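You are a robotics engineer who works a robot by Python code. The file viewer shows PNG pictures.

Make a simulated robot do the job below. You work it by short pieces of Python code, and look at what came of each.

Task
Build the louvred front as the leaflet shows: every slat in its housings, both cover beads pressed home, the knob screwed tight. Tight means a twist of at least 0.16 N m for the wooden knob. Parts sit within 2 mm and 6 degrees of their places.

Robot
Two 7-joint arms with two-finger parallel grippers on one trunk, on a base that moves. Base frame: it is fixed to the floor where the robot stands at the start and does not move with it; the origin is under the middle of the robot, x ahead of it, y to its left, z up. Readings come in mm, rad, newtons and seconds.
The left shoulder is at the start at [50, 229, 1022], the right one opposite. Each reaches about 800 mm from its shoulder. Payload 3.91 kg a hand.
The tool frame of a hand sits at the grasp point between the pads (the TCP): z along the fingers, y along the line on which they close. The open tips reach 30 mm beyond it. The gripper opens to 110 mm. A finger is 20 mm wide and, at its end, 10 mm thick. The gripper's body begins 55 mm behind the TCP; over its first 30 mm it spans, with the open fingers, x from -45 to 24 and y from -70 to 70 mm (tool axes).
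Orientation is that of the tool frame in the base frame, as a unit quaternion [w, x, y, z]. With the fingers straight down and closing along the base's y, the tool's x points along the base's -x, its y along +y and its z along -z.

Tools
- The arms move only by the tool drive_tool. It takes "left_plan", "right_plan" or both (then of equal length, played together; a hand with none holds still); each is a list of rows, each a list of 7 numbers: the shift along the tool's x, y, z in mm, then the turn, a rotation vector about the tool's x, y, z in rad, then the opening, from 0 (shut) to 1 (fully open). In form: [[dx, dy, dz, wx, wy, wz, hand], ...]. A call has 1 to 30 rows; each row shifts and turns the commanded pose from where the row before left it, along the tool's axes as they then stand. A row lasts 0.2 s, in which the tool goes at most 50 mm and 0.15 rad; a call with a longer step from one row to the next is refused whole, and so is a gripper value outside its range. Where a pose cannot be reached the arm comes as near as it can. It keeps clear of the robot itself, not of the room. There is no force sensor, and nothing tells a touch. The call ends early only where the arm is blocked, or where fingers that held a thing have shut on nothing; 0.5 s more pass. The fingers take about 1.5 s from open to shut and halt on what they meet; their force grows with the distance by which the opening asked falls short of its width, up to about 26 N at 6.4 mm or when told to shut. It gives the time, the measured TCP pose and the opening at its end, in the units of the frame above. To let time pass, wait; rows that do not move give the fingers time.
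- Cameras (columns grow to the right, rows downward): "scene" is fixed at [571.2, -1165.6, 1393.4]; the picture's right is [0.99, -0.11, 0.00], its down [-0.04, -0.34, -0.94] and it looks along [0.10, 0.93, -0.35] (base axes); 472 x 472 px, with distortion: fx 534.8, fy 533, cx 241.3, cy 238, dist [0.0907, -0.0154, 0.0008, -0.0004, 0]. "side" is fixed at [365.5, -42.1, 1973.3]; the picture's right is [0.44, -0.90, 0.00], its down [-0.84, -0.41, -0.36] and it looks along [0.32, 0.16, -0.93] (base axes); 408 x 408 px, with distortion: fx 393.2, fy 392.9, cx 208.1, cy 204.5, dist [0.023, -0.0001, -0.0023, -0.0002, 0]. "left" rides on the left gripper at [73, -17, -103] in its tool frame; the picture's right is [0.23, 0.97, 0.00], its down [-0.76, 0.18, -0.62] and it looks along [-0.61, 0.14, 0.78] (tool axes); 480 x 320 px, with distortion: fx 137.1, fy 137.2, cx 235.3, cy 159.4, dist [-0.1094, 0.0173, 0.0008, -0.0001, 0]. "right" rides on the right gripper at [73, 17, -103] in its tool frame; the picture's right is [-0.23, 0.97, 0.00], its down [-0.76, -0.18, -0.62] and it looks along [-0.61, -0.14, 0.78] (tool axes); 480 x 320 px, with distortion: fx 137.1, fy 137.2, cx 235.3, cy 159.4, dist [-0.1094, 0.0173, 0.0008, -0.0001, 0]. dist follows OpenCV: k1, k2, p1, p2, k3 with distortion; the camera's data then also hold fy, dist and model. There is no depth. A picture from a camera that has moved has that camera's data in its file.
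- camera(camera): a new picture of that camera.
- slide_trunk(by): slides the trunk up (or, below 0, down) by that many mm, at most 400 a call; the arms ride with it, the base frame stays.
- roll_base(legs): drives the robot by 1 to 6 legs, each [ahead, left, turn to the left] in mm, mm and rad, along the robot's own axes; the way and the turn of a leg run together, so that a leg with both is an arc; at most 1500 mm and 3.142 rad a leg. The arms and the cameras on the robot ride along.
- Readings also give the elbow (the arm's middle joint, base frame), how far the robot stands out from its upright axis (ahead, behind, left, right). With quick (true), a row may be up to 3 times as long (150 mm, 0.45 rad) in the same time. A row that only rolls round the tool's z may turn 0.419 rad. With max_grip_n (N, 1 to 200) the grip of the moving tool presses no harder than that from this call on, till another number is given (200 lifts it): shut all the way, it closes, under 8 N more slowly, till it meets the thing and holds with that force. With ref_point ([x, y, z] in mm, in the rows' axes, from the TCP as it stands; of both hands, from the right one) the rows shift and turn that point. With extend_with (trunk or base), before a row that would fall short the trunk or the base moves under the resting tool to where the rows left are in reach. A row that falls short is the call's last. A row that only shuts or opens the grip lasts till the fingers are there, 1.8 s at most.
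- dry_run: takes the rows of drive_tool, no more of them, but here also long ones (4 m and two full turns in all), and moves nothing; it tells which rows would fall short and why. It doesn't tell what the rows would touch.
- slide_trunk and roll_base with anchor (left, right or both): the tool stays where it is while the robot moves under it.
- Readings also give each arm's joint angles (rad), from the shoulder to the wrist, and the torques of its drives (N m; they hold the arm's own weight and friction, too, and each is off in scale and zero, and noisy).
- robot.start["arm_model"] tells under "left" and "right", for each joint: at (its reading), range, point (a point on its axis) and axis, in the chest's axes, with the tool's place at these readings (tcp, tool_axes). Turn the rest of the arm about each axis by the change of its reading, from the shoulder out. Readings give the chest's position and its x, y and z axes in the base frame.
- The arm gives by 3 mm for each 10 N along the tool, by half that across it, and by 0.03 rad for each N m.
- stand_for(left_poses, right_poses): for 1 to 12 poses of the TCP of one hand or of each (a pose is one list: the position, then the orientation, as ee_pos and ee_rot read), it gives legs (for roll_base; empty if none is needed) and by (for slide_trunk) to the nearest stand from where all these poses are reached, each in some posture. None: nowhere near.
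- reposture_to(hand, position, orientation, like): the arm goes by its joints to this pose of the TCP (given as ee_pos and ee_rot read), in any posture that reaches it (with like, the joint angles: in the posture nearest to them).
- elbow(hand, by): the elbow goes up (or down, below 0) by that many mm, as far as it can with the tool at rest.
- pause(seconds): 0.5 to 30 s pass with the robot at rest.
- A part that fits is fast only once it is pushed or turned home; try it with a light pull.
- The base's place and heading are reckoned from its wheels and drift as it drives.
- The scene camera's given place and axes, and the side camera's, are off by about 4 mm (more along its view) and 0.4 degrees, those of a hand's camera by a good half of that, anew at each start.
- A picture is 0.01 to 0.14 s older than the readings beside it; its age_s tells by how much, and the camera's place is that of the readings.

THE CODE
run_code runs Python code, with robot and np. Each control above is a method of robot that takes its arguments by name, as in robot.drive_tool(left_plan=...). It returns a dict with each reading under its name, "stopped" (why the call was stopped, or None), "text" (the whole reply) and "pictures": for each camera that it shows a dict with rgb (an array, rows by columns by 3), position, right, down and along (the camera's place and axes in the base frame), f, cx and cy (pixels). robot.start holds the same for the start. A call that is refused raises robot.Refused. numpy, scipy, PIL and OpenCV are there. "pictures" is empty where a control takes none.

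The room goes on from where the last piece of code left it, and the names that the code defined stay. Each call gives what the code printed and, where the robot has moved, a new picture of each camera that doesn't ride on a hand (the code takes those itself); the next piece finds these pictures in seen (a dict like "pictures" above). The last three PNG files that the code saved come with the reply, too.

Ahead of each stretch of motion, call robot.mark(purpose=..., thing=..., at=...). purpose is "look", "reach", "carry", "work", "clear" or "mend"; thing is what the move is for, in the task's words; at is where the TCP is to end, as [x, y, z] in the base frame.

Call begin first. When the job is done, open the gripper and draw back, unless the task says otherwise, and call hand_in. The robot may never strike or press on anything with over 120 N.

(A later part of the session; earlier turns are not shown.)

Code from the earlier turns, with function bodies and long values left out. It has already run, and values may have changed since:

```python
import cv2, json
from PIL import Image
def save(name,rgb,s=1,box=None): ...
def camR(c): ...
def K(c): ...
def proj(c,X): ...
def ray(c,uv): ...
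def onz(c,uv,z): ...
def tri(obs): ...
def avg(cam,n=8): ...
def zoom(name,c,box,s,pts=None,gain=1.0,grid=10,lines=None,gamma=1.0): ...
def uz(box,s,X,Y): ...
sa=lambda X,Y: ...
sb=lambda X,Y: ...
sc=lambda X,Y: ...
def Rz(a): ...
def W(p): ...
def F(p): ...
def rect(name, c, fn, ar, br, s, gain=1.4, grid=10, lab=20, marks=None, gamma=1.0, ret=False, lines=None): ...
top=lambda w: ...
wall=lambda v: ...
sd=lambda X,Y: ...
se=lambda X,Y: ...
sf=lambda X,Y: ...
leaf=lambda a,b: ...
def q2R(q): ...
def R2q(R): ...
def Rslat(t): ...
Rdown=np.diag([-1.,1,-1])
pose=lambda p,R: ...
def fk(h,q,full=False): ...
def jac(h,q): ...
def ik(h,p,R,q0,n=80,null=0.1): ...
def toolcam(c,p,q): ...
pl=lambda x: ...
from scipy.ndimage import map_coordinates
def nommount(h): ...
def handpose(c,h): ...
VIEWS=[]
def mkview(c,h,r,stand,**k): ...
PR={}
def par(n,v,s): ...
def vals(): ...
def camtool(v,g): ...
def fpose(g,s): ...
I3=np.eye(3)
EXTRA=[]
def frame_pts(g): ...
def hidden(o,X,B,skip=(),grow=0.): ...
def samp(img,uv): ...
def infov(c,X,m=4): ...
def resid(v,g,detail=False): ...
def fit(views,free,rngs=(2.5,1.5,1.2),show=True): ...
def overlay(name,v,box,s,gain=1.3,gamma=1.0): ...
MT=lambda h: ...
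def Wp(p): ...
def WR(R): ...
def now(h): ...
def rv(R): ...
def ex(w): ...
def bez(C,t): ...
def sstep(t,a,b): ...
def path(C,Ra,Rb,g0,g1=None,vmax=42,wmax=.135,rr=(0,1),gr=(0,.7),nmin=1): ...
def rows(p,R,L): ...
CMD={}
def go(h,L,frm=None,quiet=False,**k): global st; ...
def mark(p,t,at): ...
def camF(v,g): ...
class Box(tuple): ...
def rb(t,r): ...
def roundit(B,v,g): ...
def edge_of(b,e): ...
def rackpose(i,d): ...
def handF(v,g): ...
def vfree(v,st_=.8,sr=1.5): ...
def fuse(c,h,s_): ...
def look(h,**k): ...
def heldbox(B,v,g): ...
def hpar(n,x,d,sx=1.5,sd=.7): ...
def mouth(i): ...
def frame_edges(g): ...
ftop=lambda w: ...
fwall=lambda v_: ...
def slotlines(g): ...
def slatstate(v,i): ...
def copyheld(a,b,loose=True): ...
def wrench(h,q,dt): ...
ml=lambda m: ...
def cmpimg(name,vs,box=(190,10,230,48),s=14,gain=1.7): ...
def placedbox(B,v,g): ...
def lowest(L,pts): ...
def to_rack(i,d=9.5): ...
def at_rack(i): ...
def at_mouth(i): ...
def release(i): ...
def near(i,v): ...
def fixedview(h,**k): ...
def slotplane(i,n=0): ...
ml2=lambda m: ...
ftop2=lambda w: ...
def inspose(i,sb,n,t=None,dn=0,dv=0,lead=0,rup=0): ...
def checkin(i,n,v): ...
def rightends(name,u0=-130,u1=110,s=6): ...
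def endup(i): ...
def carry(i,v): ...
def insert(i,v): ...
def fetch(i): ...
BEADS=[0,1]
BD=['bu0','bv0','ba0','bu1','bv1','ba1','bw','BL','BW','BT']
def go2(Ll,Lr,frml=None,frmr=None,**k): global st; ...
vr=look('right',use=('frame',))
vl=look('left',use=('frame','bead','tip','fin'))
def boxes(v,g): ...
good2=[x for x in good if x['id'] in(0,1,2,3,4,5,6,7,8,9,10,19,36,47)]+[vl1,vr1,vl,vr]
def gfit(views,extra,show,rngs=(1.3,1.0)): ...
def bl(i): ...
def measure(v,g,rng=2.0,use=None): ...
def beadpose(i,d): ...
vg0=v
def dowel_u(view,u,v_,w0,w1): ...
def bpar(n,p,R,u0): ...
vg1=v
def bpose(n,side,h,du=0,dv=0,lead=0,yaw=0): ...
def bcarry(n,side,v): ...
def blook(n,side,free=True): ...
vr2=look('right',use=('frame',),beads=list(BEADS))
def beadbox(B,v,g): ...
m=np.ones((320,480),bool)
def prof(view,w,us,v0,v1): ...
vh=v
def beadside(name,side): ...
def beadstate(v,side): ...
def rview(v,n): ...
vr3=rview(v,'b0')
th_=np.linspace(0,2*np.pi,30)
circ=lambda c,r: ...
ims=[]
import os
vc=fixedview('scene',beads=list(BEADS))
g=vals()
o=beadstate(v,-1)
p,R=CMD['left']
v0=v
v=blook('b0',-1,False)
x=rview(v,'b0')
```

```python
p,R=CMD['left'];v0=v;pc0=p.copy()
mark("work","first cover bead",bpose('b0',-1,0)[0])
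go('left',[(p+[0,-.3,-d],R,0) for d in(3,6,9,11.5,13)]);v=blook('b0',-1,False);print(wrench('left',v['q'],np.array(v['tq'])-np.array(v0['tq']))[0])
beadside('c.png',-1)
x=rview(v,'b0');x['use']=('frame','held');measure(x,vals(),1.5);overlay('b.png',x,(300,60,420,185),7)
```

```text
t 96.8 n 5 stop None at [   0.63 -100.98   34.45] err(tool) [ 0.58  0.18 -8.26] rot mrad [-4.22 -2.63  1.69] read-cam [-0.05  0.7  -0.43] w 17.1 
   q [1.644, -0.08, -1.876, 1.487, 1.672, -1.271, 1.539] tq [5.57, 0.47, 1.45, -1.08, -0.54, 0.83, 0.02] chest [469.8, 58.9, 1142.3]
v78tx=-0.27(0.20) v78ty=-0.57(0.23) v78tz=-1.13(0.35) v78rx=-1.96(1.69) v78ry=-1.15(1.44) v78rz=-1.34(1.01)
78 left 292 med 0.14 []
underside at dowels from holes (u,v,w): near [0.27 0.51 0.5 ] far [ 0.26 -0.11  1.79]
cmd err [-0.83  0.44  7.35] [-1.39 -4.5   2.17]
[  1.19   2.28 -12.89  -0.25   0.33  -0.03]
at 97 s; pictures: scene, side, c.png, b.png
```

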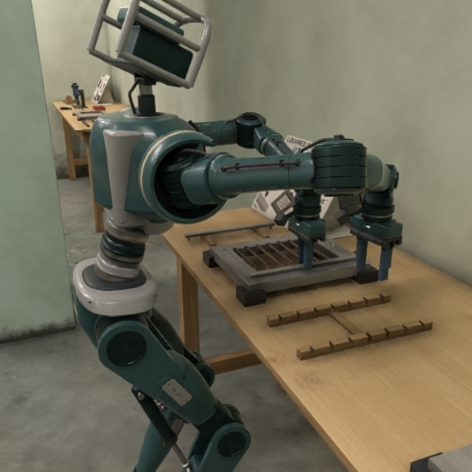

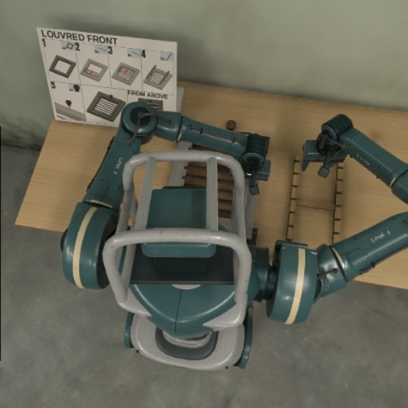

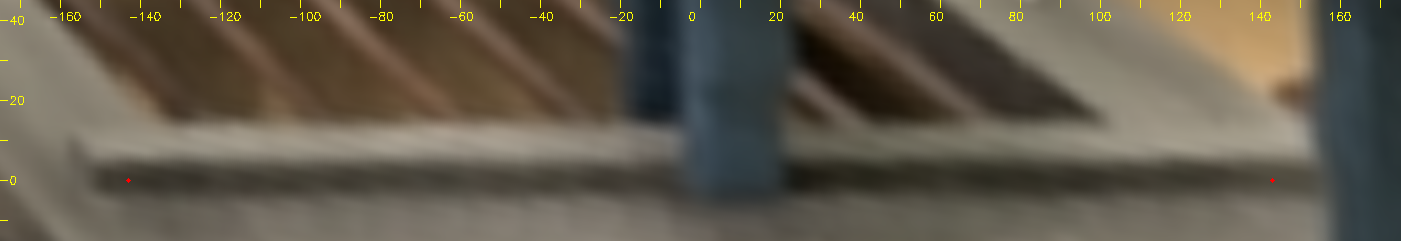

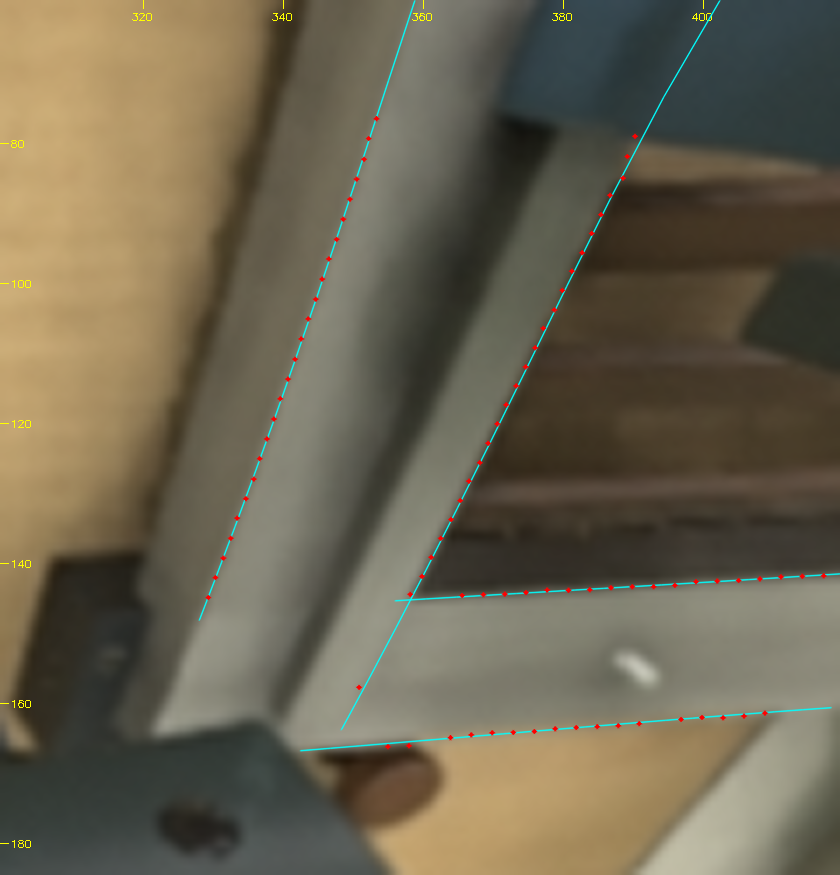

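```python
def topedge(x,side,us=(25,45,65,85,105)):
    """height of the bead's top as the right camera sees its left edge"""
    g=vals();c=camF(x,g);ww=np.arange(4,22,.1);o=[]
    for u in us:
        U,W_=np.meshgrid(np.linspace(u-10,u+10,21),ww,indexing='ij');uv=proj(c,np.c_[U.ravel(),0*U.ravel()+side*g['Vh']+8.3,W_.ravel()])
        I=map_coordinates(c['rgb'][...,1],uv[:,::-1].T,order=3).reshape(U.shape).mean(0);o.append(ww[np.abs(np.gradient(I)).argmax()])
    return np.array(o)
xp=x;vp=v;print(topedge(VIEWS[77],-1),topedge(x,-1))
p,R=CMD['left']
go('left',[(p+[0,0,-d],R,0) for d in(3,5.5)]);v=blook('b0',-1,False);print(wrench('left',v['q'],np.array(v['tq'])-np.array(v0['tq']))[0])
x=rview(v,'b0');print(topedge(x,-1));beadside('c.png',-1)
```

```text
[16.5 16.5 16.6 16.7 16.5] [10.1  9.9  9.9 10.2 10.1]
t 97.6 n 2 stop None at [   0.99 -100.85   32.91] err(tool) [  0.14   0.34 -12.21] rot mrad [-5.63 -8.47 -1.7 ] read-cam [0.57 0.75 0.42] w 17.2 
   q [1.649, -0.087, -1.892, 1.485, 1.676, -1.26, 1.541] tq [3.79, 0.15, -0.78, -0.97, -0.66, 1.55, 0.07] chest [469.7, 57.7, 1142.5]
v81tx=-0.19(0.20) v81ty=-0.48(0.22) v81tz=-0.25(0.36) v81rx=-1.31(1.68) v81ry=-0.77(1.44) v81rz=-1.48(1.00)
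81 left 277 med 0.15 []
underside at dowels from holes (u,v,w): near [ 0.38  0.41 -1.48] far [ 0.37 -0.01  1.07]
cmd err [-0.87  0.32 11.5 ] [-5.26 -8.93  1.44]
[  1.25   2.34 -21.16  -0.92   0.52   0.02]
[10.   9.8  9.9 10.  10. ]
at 98 s; pictures: scene, side, c.png
```

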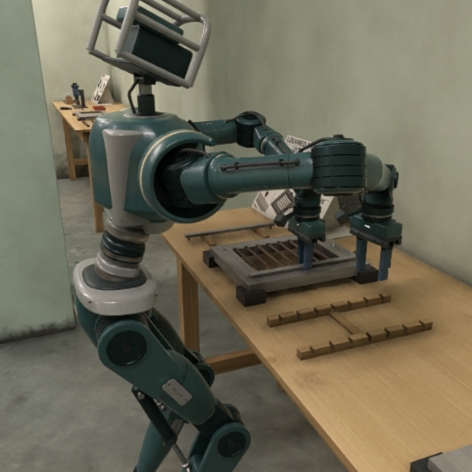

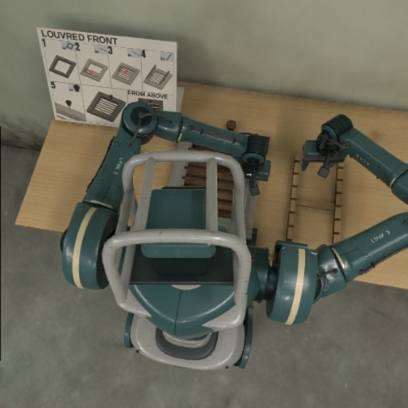

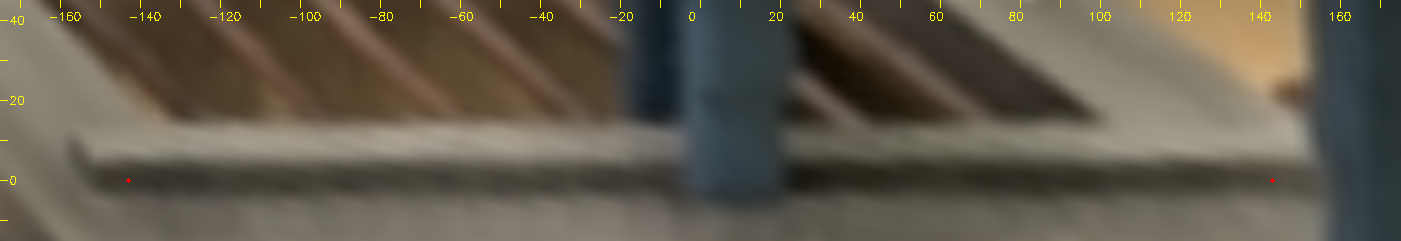

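```python
p,R=CMD['left']
go('left',[(p+[0,0,d],R,0) for d in(7,12,15)]);v=blook('b0',-1,False);print(wrench('left',v['q'],np.array(v['tq'])-np.array(v0['tq']))[0])
x=rview(v,'b0');print(topedge(x,-1));beadside('c.png',-1)
```

```text
t 98.3 n 3 stop None at [   1.04 -100.8    32.89] err(tool) [0.21 0.31 2.81] rot mrad [-6.39 -8.05 -1.65] read-cam [0.63 0.7  0.4 ] w 16.7 
   q [1.653, -0.084, -1.888, 1.494, 1.674, -1.262, 1.548] tq [10.69, 0.99, 6.96, -1.31, 0.12, 0.19, 0.08] chest [471.3, 57.2, 1141.8]
v84tx=-0.02(0.20) v84ty=-0.26(0.23) v84tz=-0.58(0.36) v84rx=-1.33(1.68) v84ry=-0.98(1.44) v84rz=-1.26(1.00)
84 left 272 med 0.15 []
underside at dowels from holes (u,v,w): near [ 0.47  0.41 -1.55] far [0.46 0.1  0.88]
cmd err [-0.76  0.37 -3.63] [-5.41 -8.5   1.08]
[ 0.36  1.77  6.29  0.25 -0.23  0.03]
[10.1  9.9  9.9 10.  10. ]
at 98 s; pictures: scene, side, c.png
```

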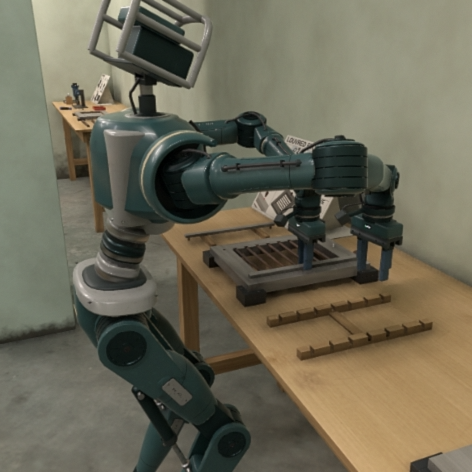

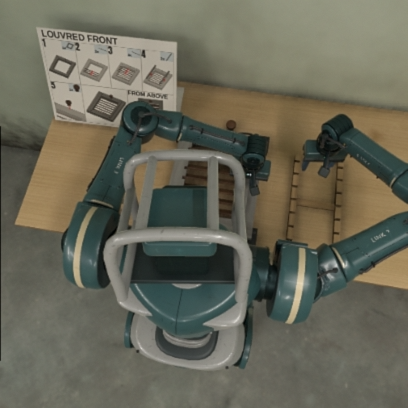

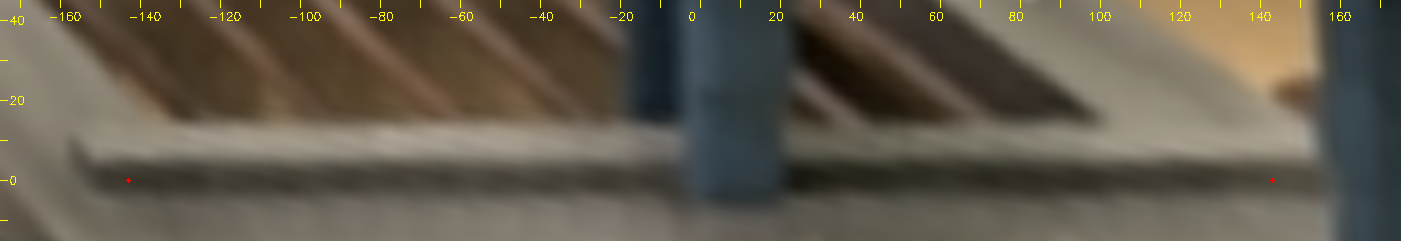

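```python
SEATED=[-1]
def seatbox(B,v,g):
    for s in v.get('seated',[]): B['seat%d'%s]=rb((np.array([0,s*g['Vh'],5]),I3,np.array([g['BL'],17,10])/2),.5)
EXTRA.append(seatbox)
_look=look
def look(h,**k):
    k.setdefault('beads',list(BEADS));k.setdefault('seated',list(SEATED));return _look(h,**k)
p,R=CMD['left'];ph,Rh=handF(v,vals());ph=ph+[0,0,3.5]
mark("clear","first cover bead",ph+[0,0,30])
go('left',[(p,R,26)],quiet=True)
pv=np.array([-58,326.5,140.]);p1=ph+[0,0,22]
L=[(ph+[0,0,8],Rh,28),(p1,Rh,32)]+path([p1,p1+[0,0,80],pv+[0,-60,25],pv],Rh,Rdown,32,40)
mark("reach","second cover bead",beadpose(1,6)[0]);go('left',L,frm=(ph,Rh))
vl2=look('left',use=('frame','bead','tip','fin'));par('BT',9.8,.3)
fit([vl2],vfree(vl2,.6,1.3),(2.5,1.5),False);par('bu1',-34.5,3)
gfit(good2+[vg1,vh,vr2,vl2],BD+['BR'],BD+['BR']);g=vals()
overlay('a.png',vl2,(0,0,360,190),4)
ims=[rect(None,camF(x,g),ftop(g['bw']),(-210,140),(vv+20,vv-20),4,gain=1.3,marks=[(-34.5+s*155.3,vv) for s in(-1,1)]) for x,vv in((vl,g['bv0']),(vl2,g['bv1']))]
Image.fromarray(np.vstack(ims)).save('b.png')
def endpos(x,vv,u):
    c=camF(x,g);uu=np.arange(-12,12,.1)*(1 if u>0 else .4);V_,U=np.meshgrid(np.linspace(-4,4,9),uu,indexing='ij');uv=proj(c,np.c_[u+U.ravel(),vv+V_.ravel(),0*U.ravel()+g['bw']])
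    I=map_coordinates(c['rgb'][...,2],uv[:,::-1].T,order=3).reshape(U.shape).mean(0);mid=(I[:30].mean()+I[-30:].mean())/2;return u+uu[np.abs(I-mid).argmin()]
print([[endpos(x,vv,u) for u in(-190,121)] for x,vv in((vl,g['bv0']),(vl2,g['bv1']))])
```

```text
t 103.6 n 15 stop None at [-56.75 326.65 140.5 ] err(tool) [-1.25  0.15 -0.51] rot mrad [0.   6.71 0.01] read-cam [-0.88  1.89  0.31] w 40.9 
   q [1.951, 1.426, -1.84, 2.248, 1.686, -1.623, 0.817] tq [4.53, -2.1, 4.13, -1.09, 0.04, 0.17, 0.07] chest [470.9, 57.0, 1141.5]
bu0=-34.55>-35.04 bv0=265.53>265.40 ba0=-0.72>-0.75 bu1=-34.50>-35.92 bv1=326.53>325.67 ba1=0.70>1.84 bw=-23.97>-23.14 BL=310.58>309.08 BW=16.45>16.42 BT=9.80>9.88 BR=0.59>0.42
[(0, 0.18), (1, 0.18), (2, 0.1), (3, 0.21), (4, 0.17), (5, 0.11), (6, 0.12), (7, 0.13), (8, 0.14), (9, 0.13), (10, 0.14), (19, 0.11), (36, 0.12), (47, 0.12), (60, 0.15), (59, 0.15), (62, 0.16), (61, 0.12), (63, 0.16), (64, 0.12), (65, 0.13), (66, 0.11), (87, 0.12)]
[[np.float64(-190.36), np.float64(118.39999999999996)], [np.float64(-191.36), np.float64(118.19999999999996)]]
at 104 s; pictures: scene, side, a.png, b.png
```

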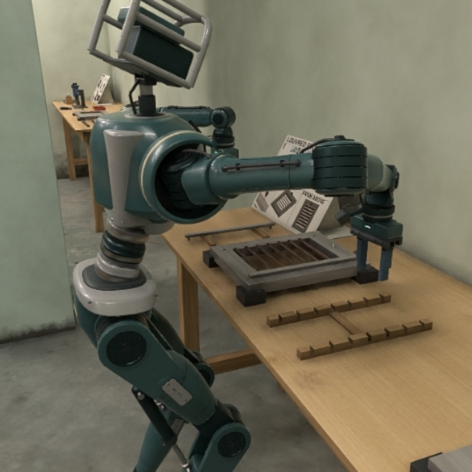

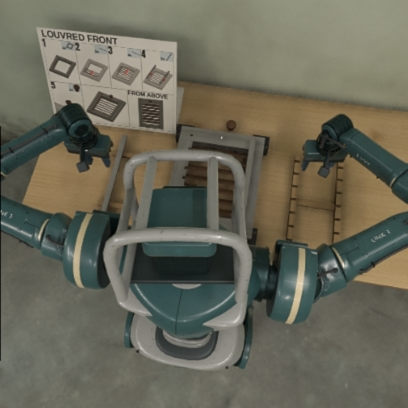

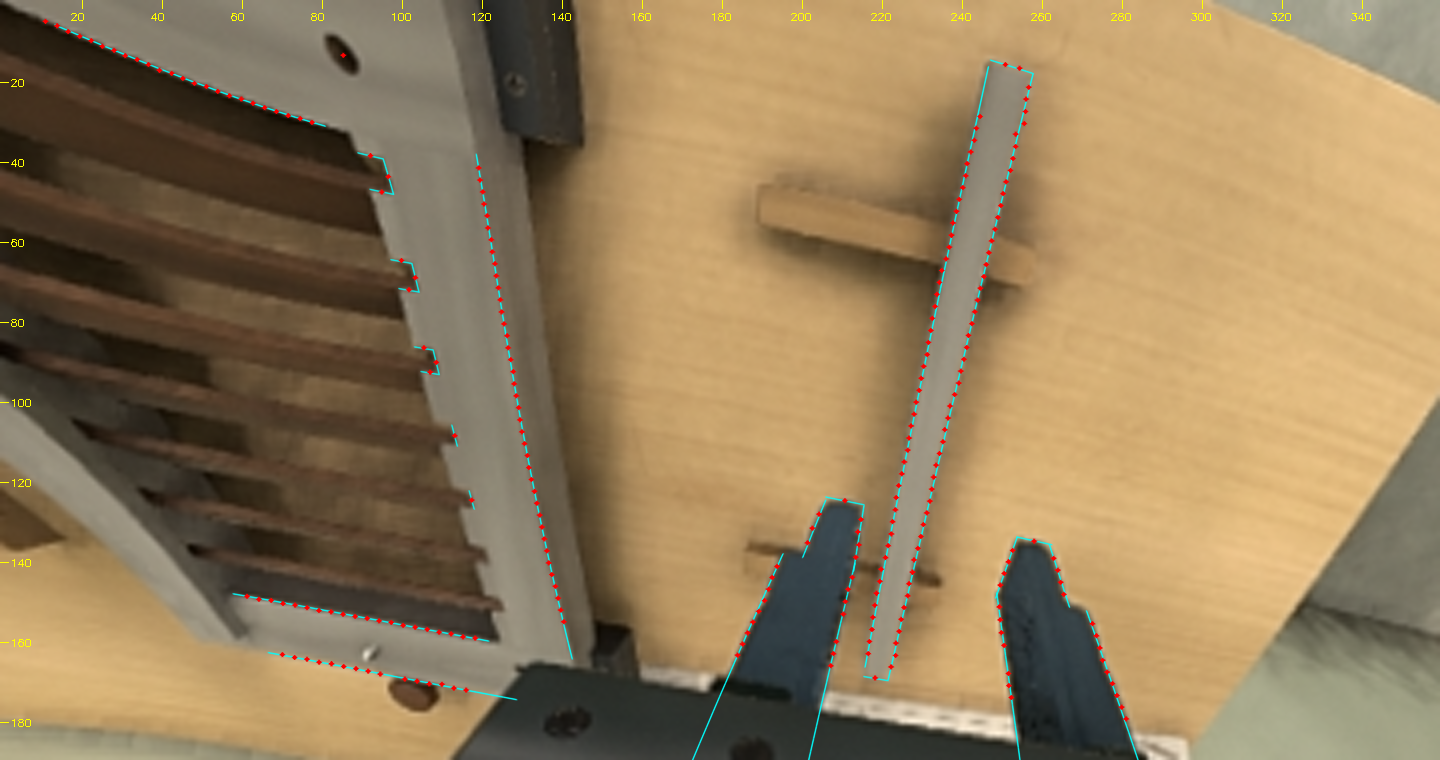

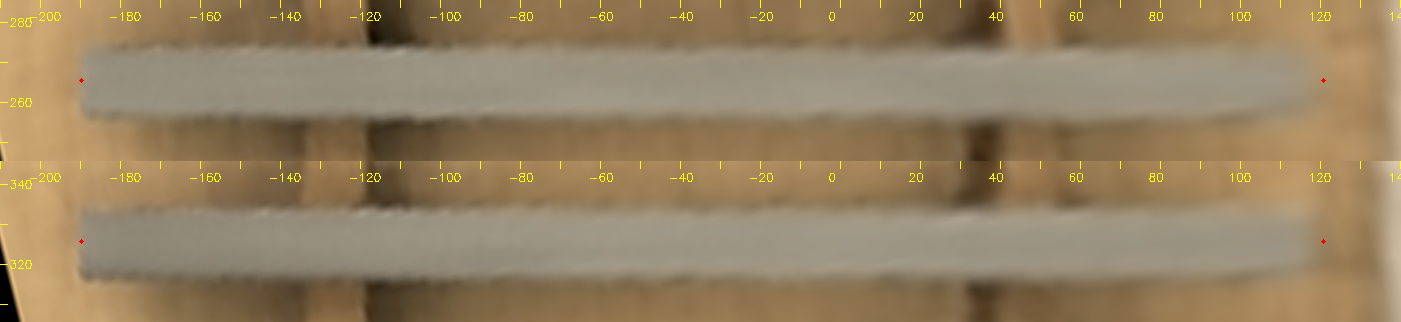

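```python
p,R=handF(vl2,g);pg,Rg=beadpose(1,5.8)
L=path([p,pg+[0,0,60],pg+[0,0,4]],R,Rg,40,vmax=35)+[(pg,Rg,40)]
go('left',L,frm=(p,R))
vg2=look('left',use=('frame','bead','tip','fin'));fit([vg2],vfree(vg2,.8,1.6),(2.5,1.5,1));g=vals();p,R=handF(vg2,g);print(p,pg,1000*rv(Rg.T@R))
overlay('a.png',vg2,(0,0,360,190),4)
assert np.abs(p-pg).max()<2
p,R=CMD['left'];go('left',[(p,R,0)]);BEADS.remove(1)
vg3=look('left',use=('frame',));fit([vg3],vfree(vg3,.8,1.6),(2,1.2,1));g=vals();print(handF(vg3,g)[0])
def restedge(x,vv):
    c=camF(x,g);o=[]
    for u in(-136,-119):
        uu=np.arange(-4,4,.05);V_,U=np.meshgrid(np.linspace(-4,4,9),uu,indexing='ij');uv=proj(c,np.c_[u+U.ravel(),vv+V_.ravel(),0*U.ravel()+g['bw']-10])
        I=map_coordinates(c['rgb'][...,0],uv[:,::-1].T,order=3).reshape(U.shape).mean(0);o.append(round(u+uu[np.abs(np.gradient(I)).argmax()],2))
    return np.array(o)
for x in(vl,vg0,vg1,vl2,vg2,vg3): print(x['id'],restedge(x,280),restedge(x,310))
```

```text
t 105.4 n 7 stop None at [-37.77 323.38   0.93] err(tool) [ 1.85 -2.29  0.14] rot mrad [-0.37  7.01  2.05] read-cam [0.73 1.62 0.7 ] w 40.9 
   q [1.663, 1.307, -2.054, 2.129, 1.381, -1.23, 0.848] tq [5.55, 0.38, 4.14, 0.05, -0.02, 0.13, 0.09] chest [470.8, 56.7, 1143.2]
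v88tx=0.42(0.42) v88ty=0.08(0.13) v88tz=0.21(0.26) v88rx=-0.33(1.28) v88ry=-0.19(1.07) v88rz=0.34(1.18)
88 left 263 med 0.14 []
[-37.88 324.35   0.78] [-35.92 325.67   1.06] [0.63 7.29 2.03]
t 106.2 n 1 stop None at [-38.4  324.38   1.81] err(tool) [ 2.48 -1.29 -0.74] rot mrad [0.01 7.22 2.99] read-cam [-0.7   0.9   0.57] w 16.9 
   q [1.665, 1.307, -2.053, 2.131, 1.382, -1.232, 0.846] tq [5.36, 0.56, 3.78, 0.08, 0.04, 0.0, 0.07] chest [470.8, 56.7, 1143.2]
v89tx=0.21(0.44) v89ty=0.42(0.51) v89tz=0.04(0.42) v89rx=-0.27(1.31) v89ry=-0.47(1.13) v89rz=0.20(1.36)
89 left 104 med 0.07 []
[-38.01 324.97   1.57]
62 [-133.6  -117.55] [-133.65 -118.05]
63 [-133.6 -118. ] [-133.75 -118.25]
64 [-133.55 -118.  ] [-133.8  -118.15]
87 [-133.7 -118.1] [-133.7  -118.45]
88 [-133.   -117.25] [-133.15 -117.65]
89 [-133.4  -117.55] [-133.45 -117.95]
at 106 s; pictures: scene, side, a.png
```

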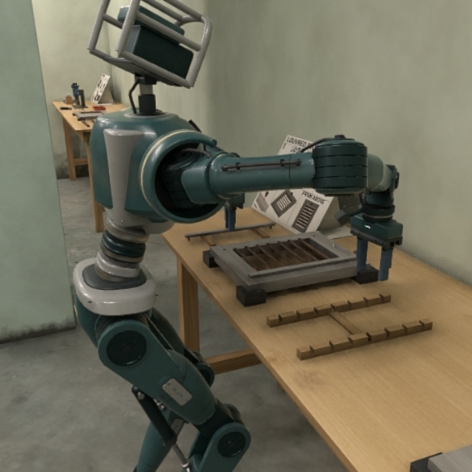

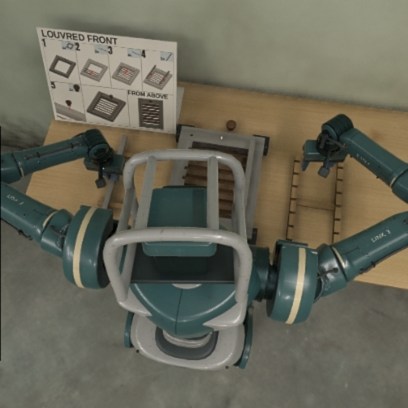

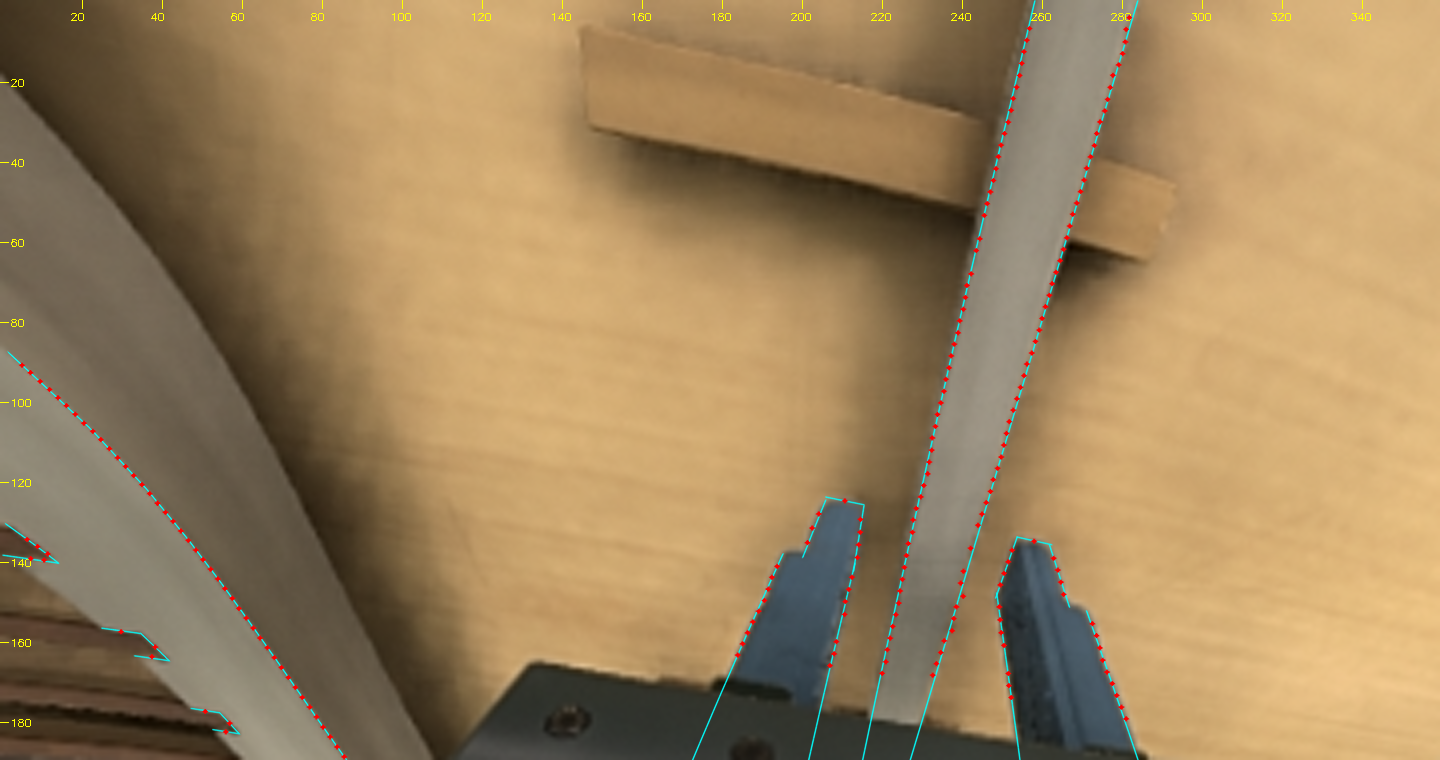

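```python
PR['v88tx'][0]-=.6;p,R=handF(vg2,vals());bpar('b1',p,R,-35.8);par('b1ty',.2,.3);par('b1rz',-.6,2)
bcarry('b1',1,vg2);v=blook('b1',1,False);overlay('a.png',v,(0,0,360,190),4)
vc=fixedview('scene');g=vals();print([dowel_u(vc,s*g['Uh'],g['Vh'],6,10) for s in(-1,1)],[dowel_u(VIEWS[5],s*g['Uh'],g['Vh'],-.5,.5) for s in(-1,1)])
beadside('c.png',1)
x=rview(v,'b1');x['use']=('frame','held');measure(x,vals(),1.5);overlay('b.png',x,(400,100,480,175),10)
```

```text
b1 [-2.86  0.02 23.9 ] [-7.291194092312834, -7.291194092312834, 2.0]
[(-38, 324, -37), (-38, 324, -24), (-38, 323, -10), (-36, 311, 17), (-31, 281, 42), (-25, 244, 55), (-19, 205, 59), (-13, 166, 56), (-7, 129, 45), (-3, 104, 27), (-2, 100, 14), (-2, 100, 8), (-2, 100, 5)]
t 109.2 n 13 stop None at [-1.32 99.35 51.57] err(tool) [-1.36 -0.92 -0.8 ] rot mrad [-0.48 -4.94 -0.65] read-cam [ 1.09  0.93 -0.56] w 17.0 
   q [1.71, 0.572, -1.913, 2.007, 1.569, -1.283, 1.414] tq [8.19, 0.42, 4.49, -0.98, -0.08, 0.2, 0.09] chest [471.2, 57.1, 1142.6]
v90tx=0.00(1.00) v90ty=0.09(0.34) v90tz=-0.71(0.40) v90rx=0.57(1.83) v90ry=-0.04(1.91) v90rz=0.08(1.87)
90 left 193 med 0.18 []
underside at dowels from holes (u,v,w): near [ 0.82 -0.38 16.18] far [ 0.81 -0.15 17.55]
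cmd err [ 0.65 -0.34 -0.15] [-2.18 -4.8  -0.81]
[(np.float64(0.68), 56, np.float64(2.9)), (np.float64(1.11), 44, np.float64(3.7))] [(np.float64(0.35), 42, np.float64(3.0)), (np.float64(-0.25), 30, np.float64(3.2))]
at 109 s; pictures: scene, side, a.png, c.png, b.png
```

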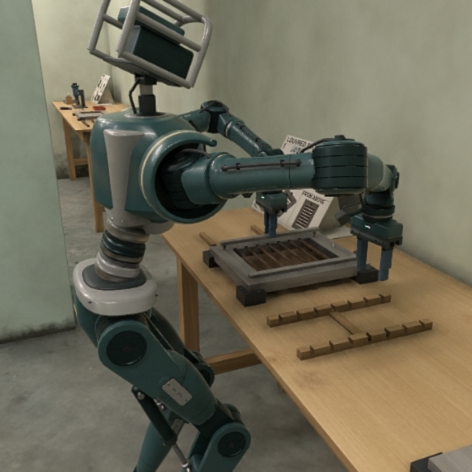

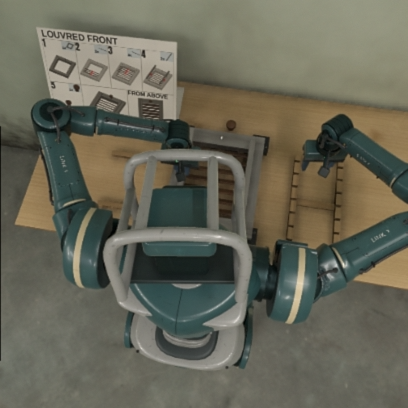

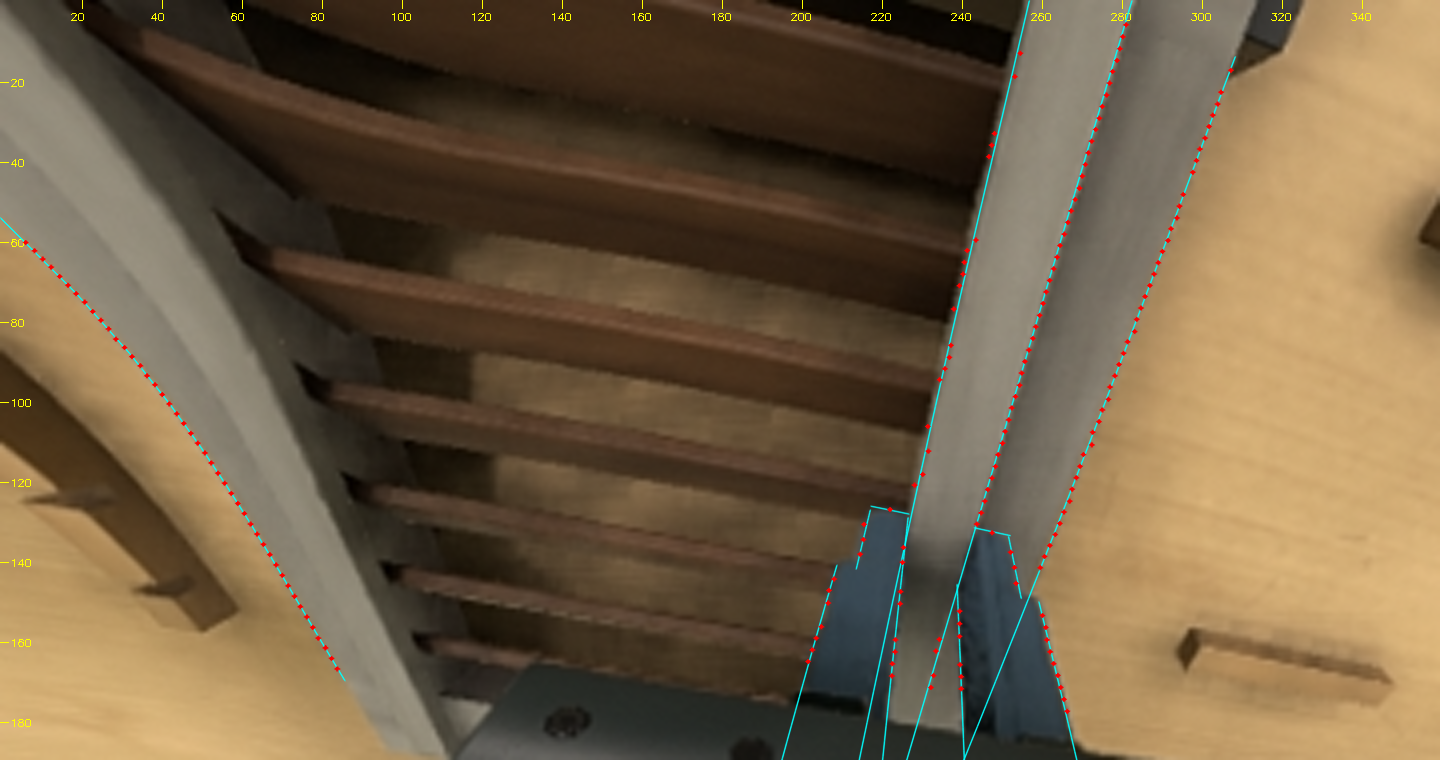

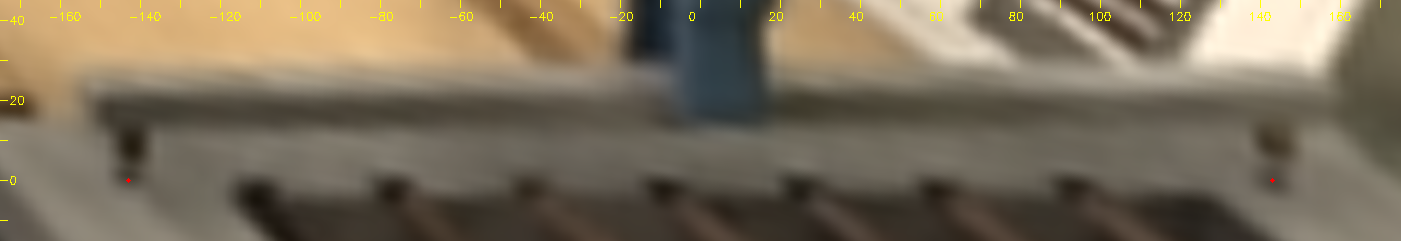

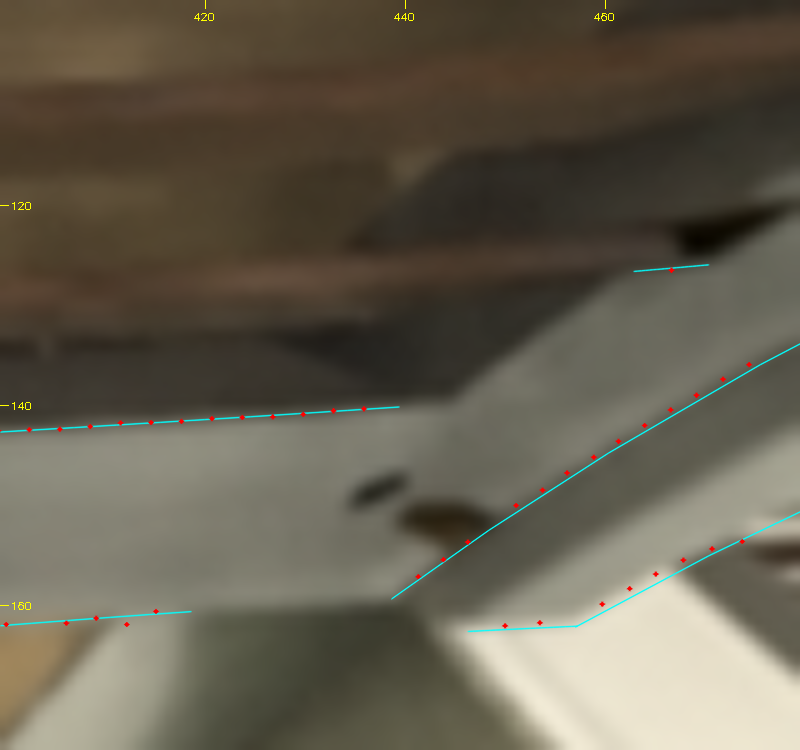

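```python
sv={k:list(PR[k]) for k in MT('b1')};fit([v],['b1ty','b1rz'],(1.5,1.2));beadstate(v,1);PR.update(sv)
p,R=CMD['left'];v0=v
go('left',[(p+[-a,b,-d],R,0) for a,b,d in((.5,.3,2),(.65,.4,3.8))]);v=blook('b1',1,False);o=beadstate(v,1)
vc=fixedview('scene');du=[dowel_u(vc,s*g['Uh'],g['Vh'],4,7)[0] for s in(-1,1)];print(du)
i1=beadside(None,1)
if max(abs(x[1]) for x in o)<.7 and abs(np.mean(du))<.8:
    p,R=CMD['left'];v0=v;go('left',[(p-[0,0,d],R,0) for d in(1.8,4,6.2)]);v=blook('b1',1,False);print(wrench('left',v['q'],np.array(v['tq'])-np.array(v0['tq']))[0])
Image.fromarray(np.vstack([i1,beadside(None,1)])).save('c.png')
```

```text
b1ty=0.32(0.15) b1rz=0.11(1.69)
90 left 199 med 0.14 []
underside at dowels from holes (u,v,w): near [ 0.82 -0.16 16.18] far [ 0.81 -0.14 17.55]
t 109.9 n 2 stop None at [ -1.12 100.78  48.12] err(tool) [-2.2   0.11 -1.15] rot mrad [-2.96 -3.64 -1.  ] read-cam [ 1.09 -1.29  0.98] w 17.0 
   q [1.703, 0.572, -1.916, 2.005, 1.562, -1.278, 1.412] tq [8.67, 1.51, 4.6, -0.72, -0.01, 0.1, 0.08] chest [471.2, 57.1, 1142.6]
v94tx=0.00(1.00) v94ty=0.05(0.34) v94tz=-0.05(0.40) v94rx=0.06(1.83) v94ry=-0.14(1.92) v94rz=0.02(1.86)
94 left 190 med 0.19 []
underside at dowels from holes (u,v,w): near [ 0.91 -0.08 13.11] far [ 0.91 -0.01 14.14]
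cmd err [ 1.44 -0.52  0.41] [-2.16 -3.58 -0.27]
underside at dowels from holes (u,v,w): near [ 0.91 -0.08 13.11] far [ 0.91 -0.01 14.14]
[np.float64(0.5), np.float64(1.08)]
t 110.8 n 3 stop None at [ -1.57 100.04  42.26] err(tool) [-1.76 -0.62 -1.48] rot mrad [-3.4  -5.39 -0.62] read-cam [0.98 0.07 1.32] w 17.0 
   q [1.691, 0.571, -1.923, 2.002, 1.546, -1.269, 1.415] tq [8.72, 0.69, 4.68, -0.82, -0.14, 0.15, 0.03] chest [471.2, 57.0, 1142.6]
v97tx=0.00(1.00) v97ty=0.30(0.33) v97tz=-0.47(0.40) v97rx=0.49(1.83) v97ry=0.02(1.94) v97rz=0.06(1.88)
97 left 190 med 0.18 []
underside at dowels from holes (u,v,w): near [0.73 0.22 6.54] far [0.73 0.36 7.84]
cmd err [ 1.23 -0.2   0.18] [-2.64 -4.55 -0.51]
[ 0.99  2.65 -0.73  0.48 -0.06 -0.05]
at 111 s; pictures: scene, side, c.png
```

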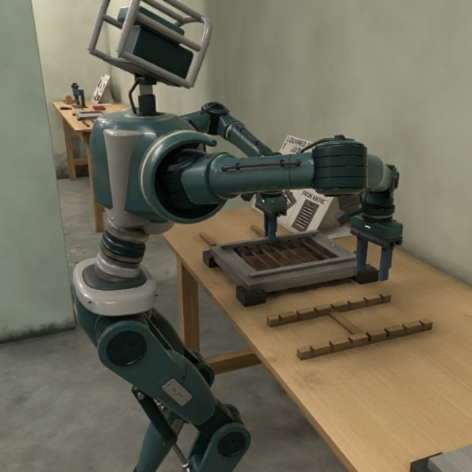

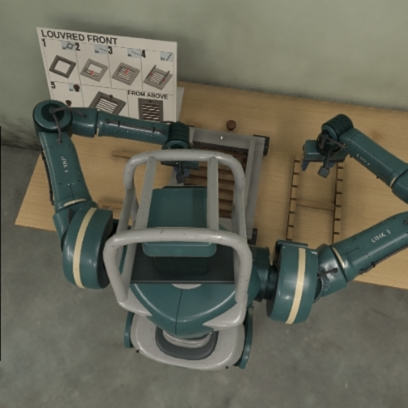

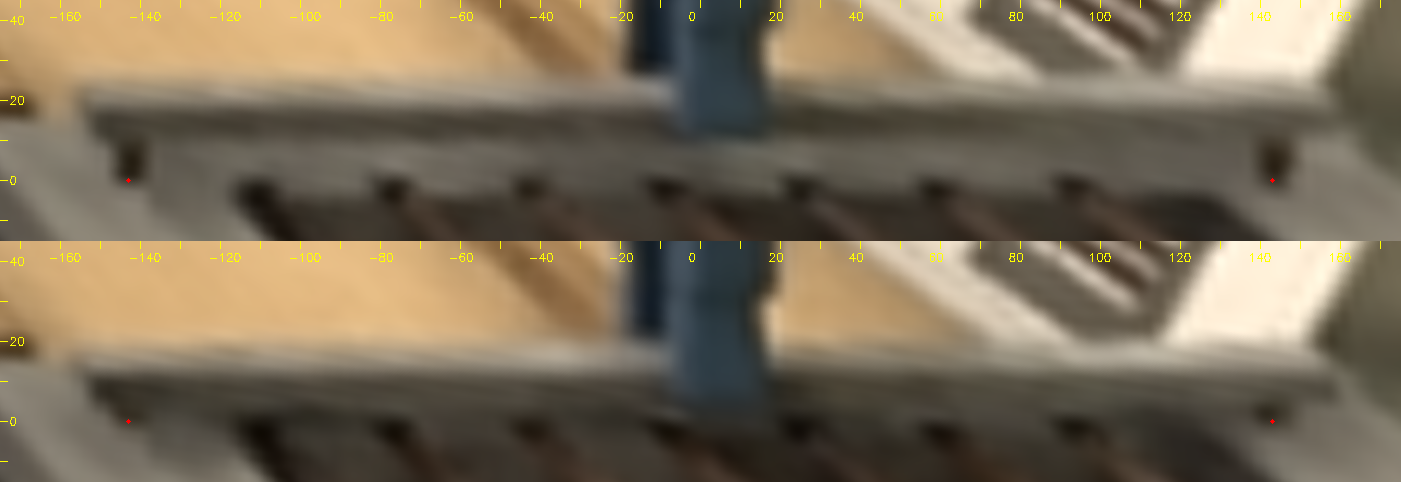

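```python
p,R=CMD['left'];v0=v
mark("work","second cover bead",bpose('b1',1,0)[0])
go('left',[(p+[-.4,-.2,-d],R,0) for d in(3,6.5,10,13.5,16.5)]);v=blook('b1',1,False);print(wrench('left',v['q'],np.array(v['tq'])-np.array(v0['tq']))[0])
i1=beadside(None,1);x1=rview(v,'b1');over=handF(v,vals())[0][2]-CMD['left'][0][2];print(over)
assert np.mean([o[2] for o in beadstate(v,1)])<1.5
p,R=CMD['left']
go('left',[(p+[0,0,d],R,0) for d in(over*.6,over+.5,over+3.5)]);v=blook('b1',1,False);print(wrench('left',v['q'],np.array(v['tq'])-np.array(v0['tq']))[0])
x2=rview(v,'b1');Image.fromarray(np.vstack([i1,beadside(None,1),beadside(None,-1)])).save('c.png');cmpimg('b.png',[x1,x2],(400,100,480,175),9,1.5)
```

```text
t 112.0 n 5 stop None at [ -3.39 100.5   35.18] err(tool) [ -0.34   0.07 -10.91] rot mrad [-3.06 -7.23 -2.45] read-cam [-0.4   0.25  0.75] w 17.1 
   q [1.688, 0.562, -1.944, 1.995, 1.536, -1.248, 1.419] tq [3.43, -0.29, 0.14, -1.14, -1.0, 1.63, 0.07] chest [469.3, 56.9, 1143.1]
v99tx=-0.00(1.00) v99ty=-0.47(0.44) v99tz=-0.19(0.94) v99rx=-0.10(1.99) v99ry=-0.00(1.98) v99rz=0.01(1.89)
99 left 154 med 0.31 []
underside at dowels from holes (u,v,w): near [-0.29 -0.42 -0.08] far [-0.3   0.16  2.01]
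cmd err [ 0.51 -0.41 10.44] [-2.38 -7.34 -2.05]
[  0.36   2.13 -21.25  -0.89   1.08   0.04]
10.444343359034718
underside at dowels from holes (u,v,w): near [-0.29 -0.42 -0.08] far [-0.3   0.16  2.01]
t 112.9 n 3 stop None at [-2.12 99.01 35.58] err(tool) [-1.62 -1.46  2.64] rot mrad [-3.41 -5.69  0.15] read-cam [1.12 1.61 0.15] w 17.1 
   q [1.691, 0.564, -1.941, 2.0, 1.536, -1.255, 1.422] tq [10.48, 0.95, 6.76, -1.16, -0.12, 0.07, 0.06] chest [471.8, 56.3, 1143.1]
v102tx=0.00(1.00) v102ty=-0.32(0.44) v102tz=-0.13(0.94) v102rx=-0.07(1.99) v102ry=-0.11(1.98) v102rz=0.29(1.89)
102 left 148 med 0.32 []
underside at dowels from holes (u,v,w): near [ 0.4  -0.78  0.95] far [ 0.39 -0.6   2.73]
cmd err [ 1.23 -1.02 -2.63] [-3.84 -6.21 -0.68]
[ 1.26  0.47  6.39  0.15 -0.27  0.03]
at 113 s; pictures: scene, side, c.png, b.png
```

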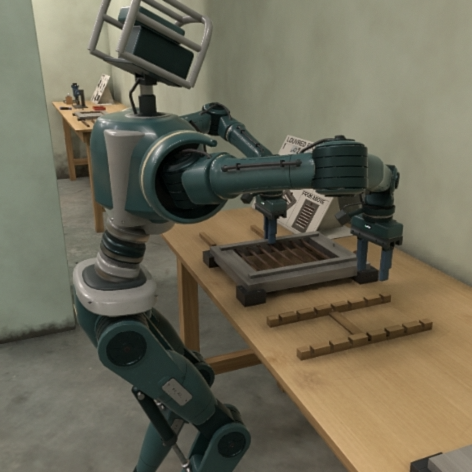

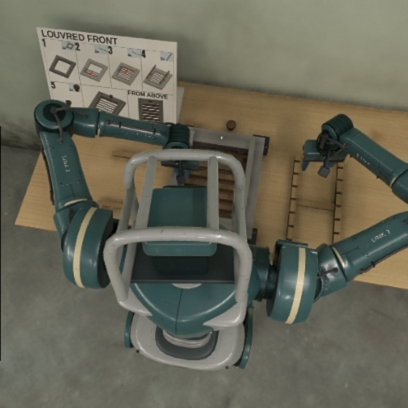

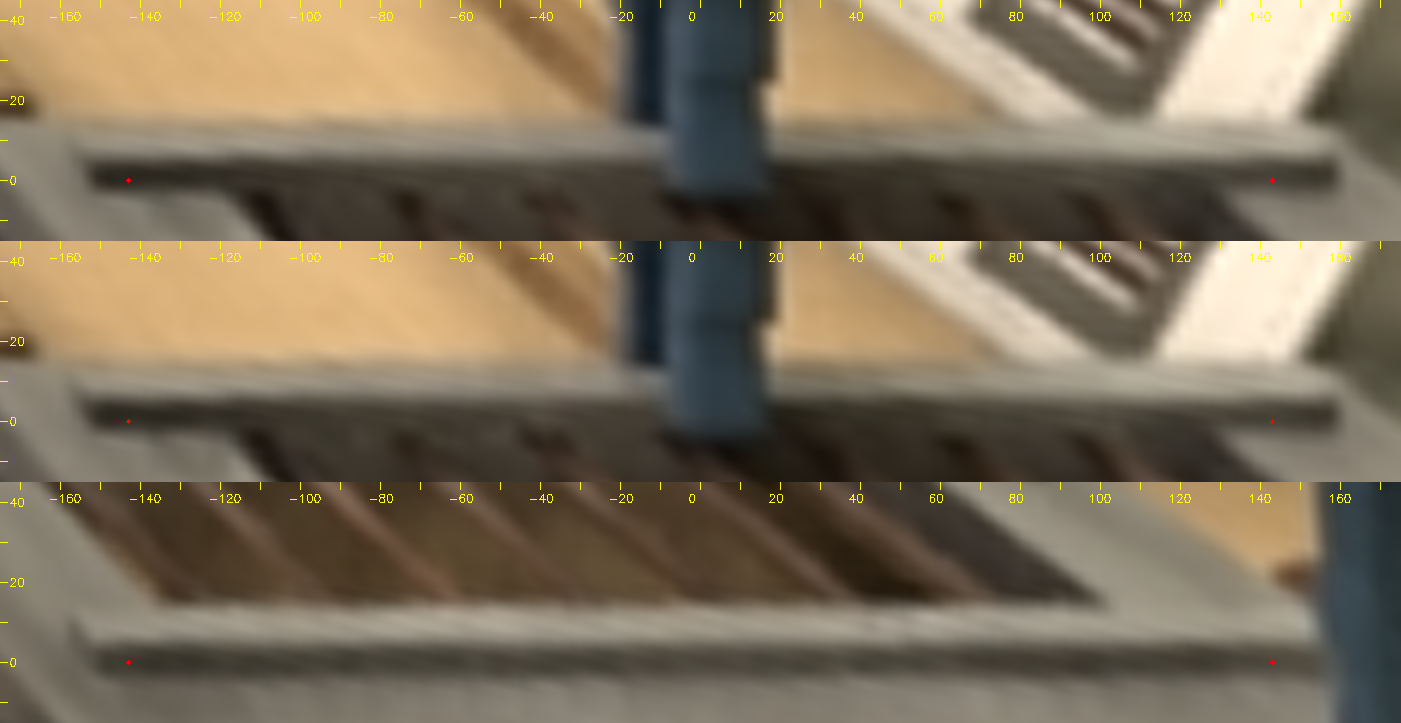

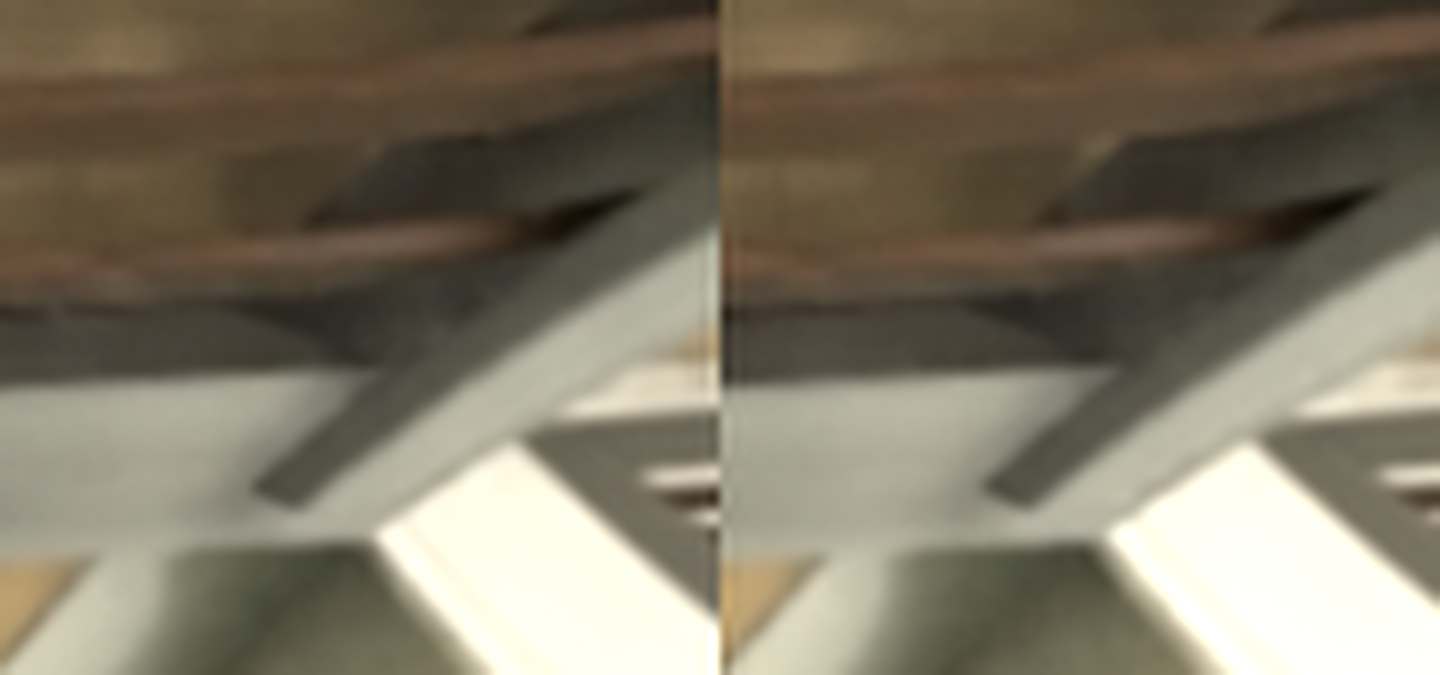

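```python
SEATED.append(1);g=vals()
def facing(x,c0):
    c=camF(x,g);d=np.array(c0)-c['position'];d[2]=0;d/=np.linalg.norm(d);e=np.array([d[1],-d[0],0])
    return c,(lambda a,w:np.array([c0[0],c0[1],0])+np.outer(a,e)+np.outer(w,[0,0,1]))
ids=[5,4,53,56,59,61,87];print([(i,VIEWS[i]['h'],camF(VIEWS[i],g)['position'].round()) for i in ids])
r1=[rect(None,*facing(VIEWS[i],[148,0,0]),(-10,10),(25,-8),10,gain=1.2,grid=5,lab=5,marks=[(0,0),(0,10)]) for i in ids]
Image.fromarray(np.hstack(r1)).save('a.png')
r2=[rect(None,*facing(VIEWS[i],[220.5,-20.5,0]),(-25,25),(20,-70),6,gain=1.5,grid=5,lab=10,marks=[(0,-20),(0,-48)]) for i in [5,4,2,56,59]]
Image.fromarray(np.hstack(r2)).save('b.png')
```

```text
[(5, 'scene', array([ -633., -1198.,   546.])), (4, 'side', array([-513.,  -66., 1123.])), (53, 'right', array([ -6.,  77., 126.])), (56, 'right', array([ 13.,  72., 103.])), (59, 'right', array([-129., -289.,  185.])), (61, 'right', array([ -13., -289.,  184.])), (87, 'left', array([-130.,  313.,  246.]))]
at 113 s; pictures: a.png, b.png
```

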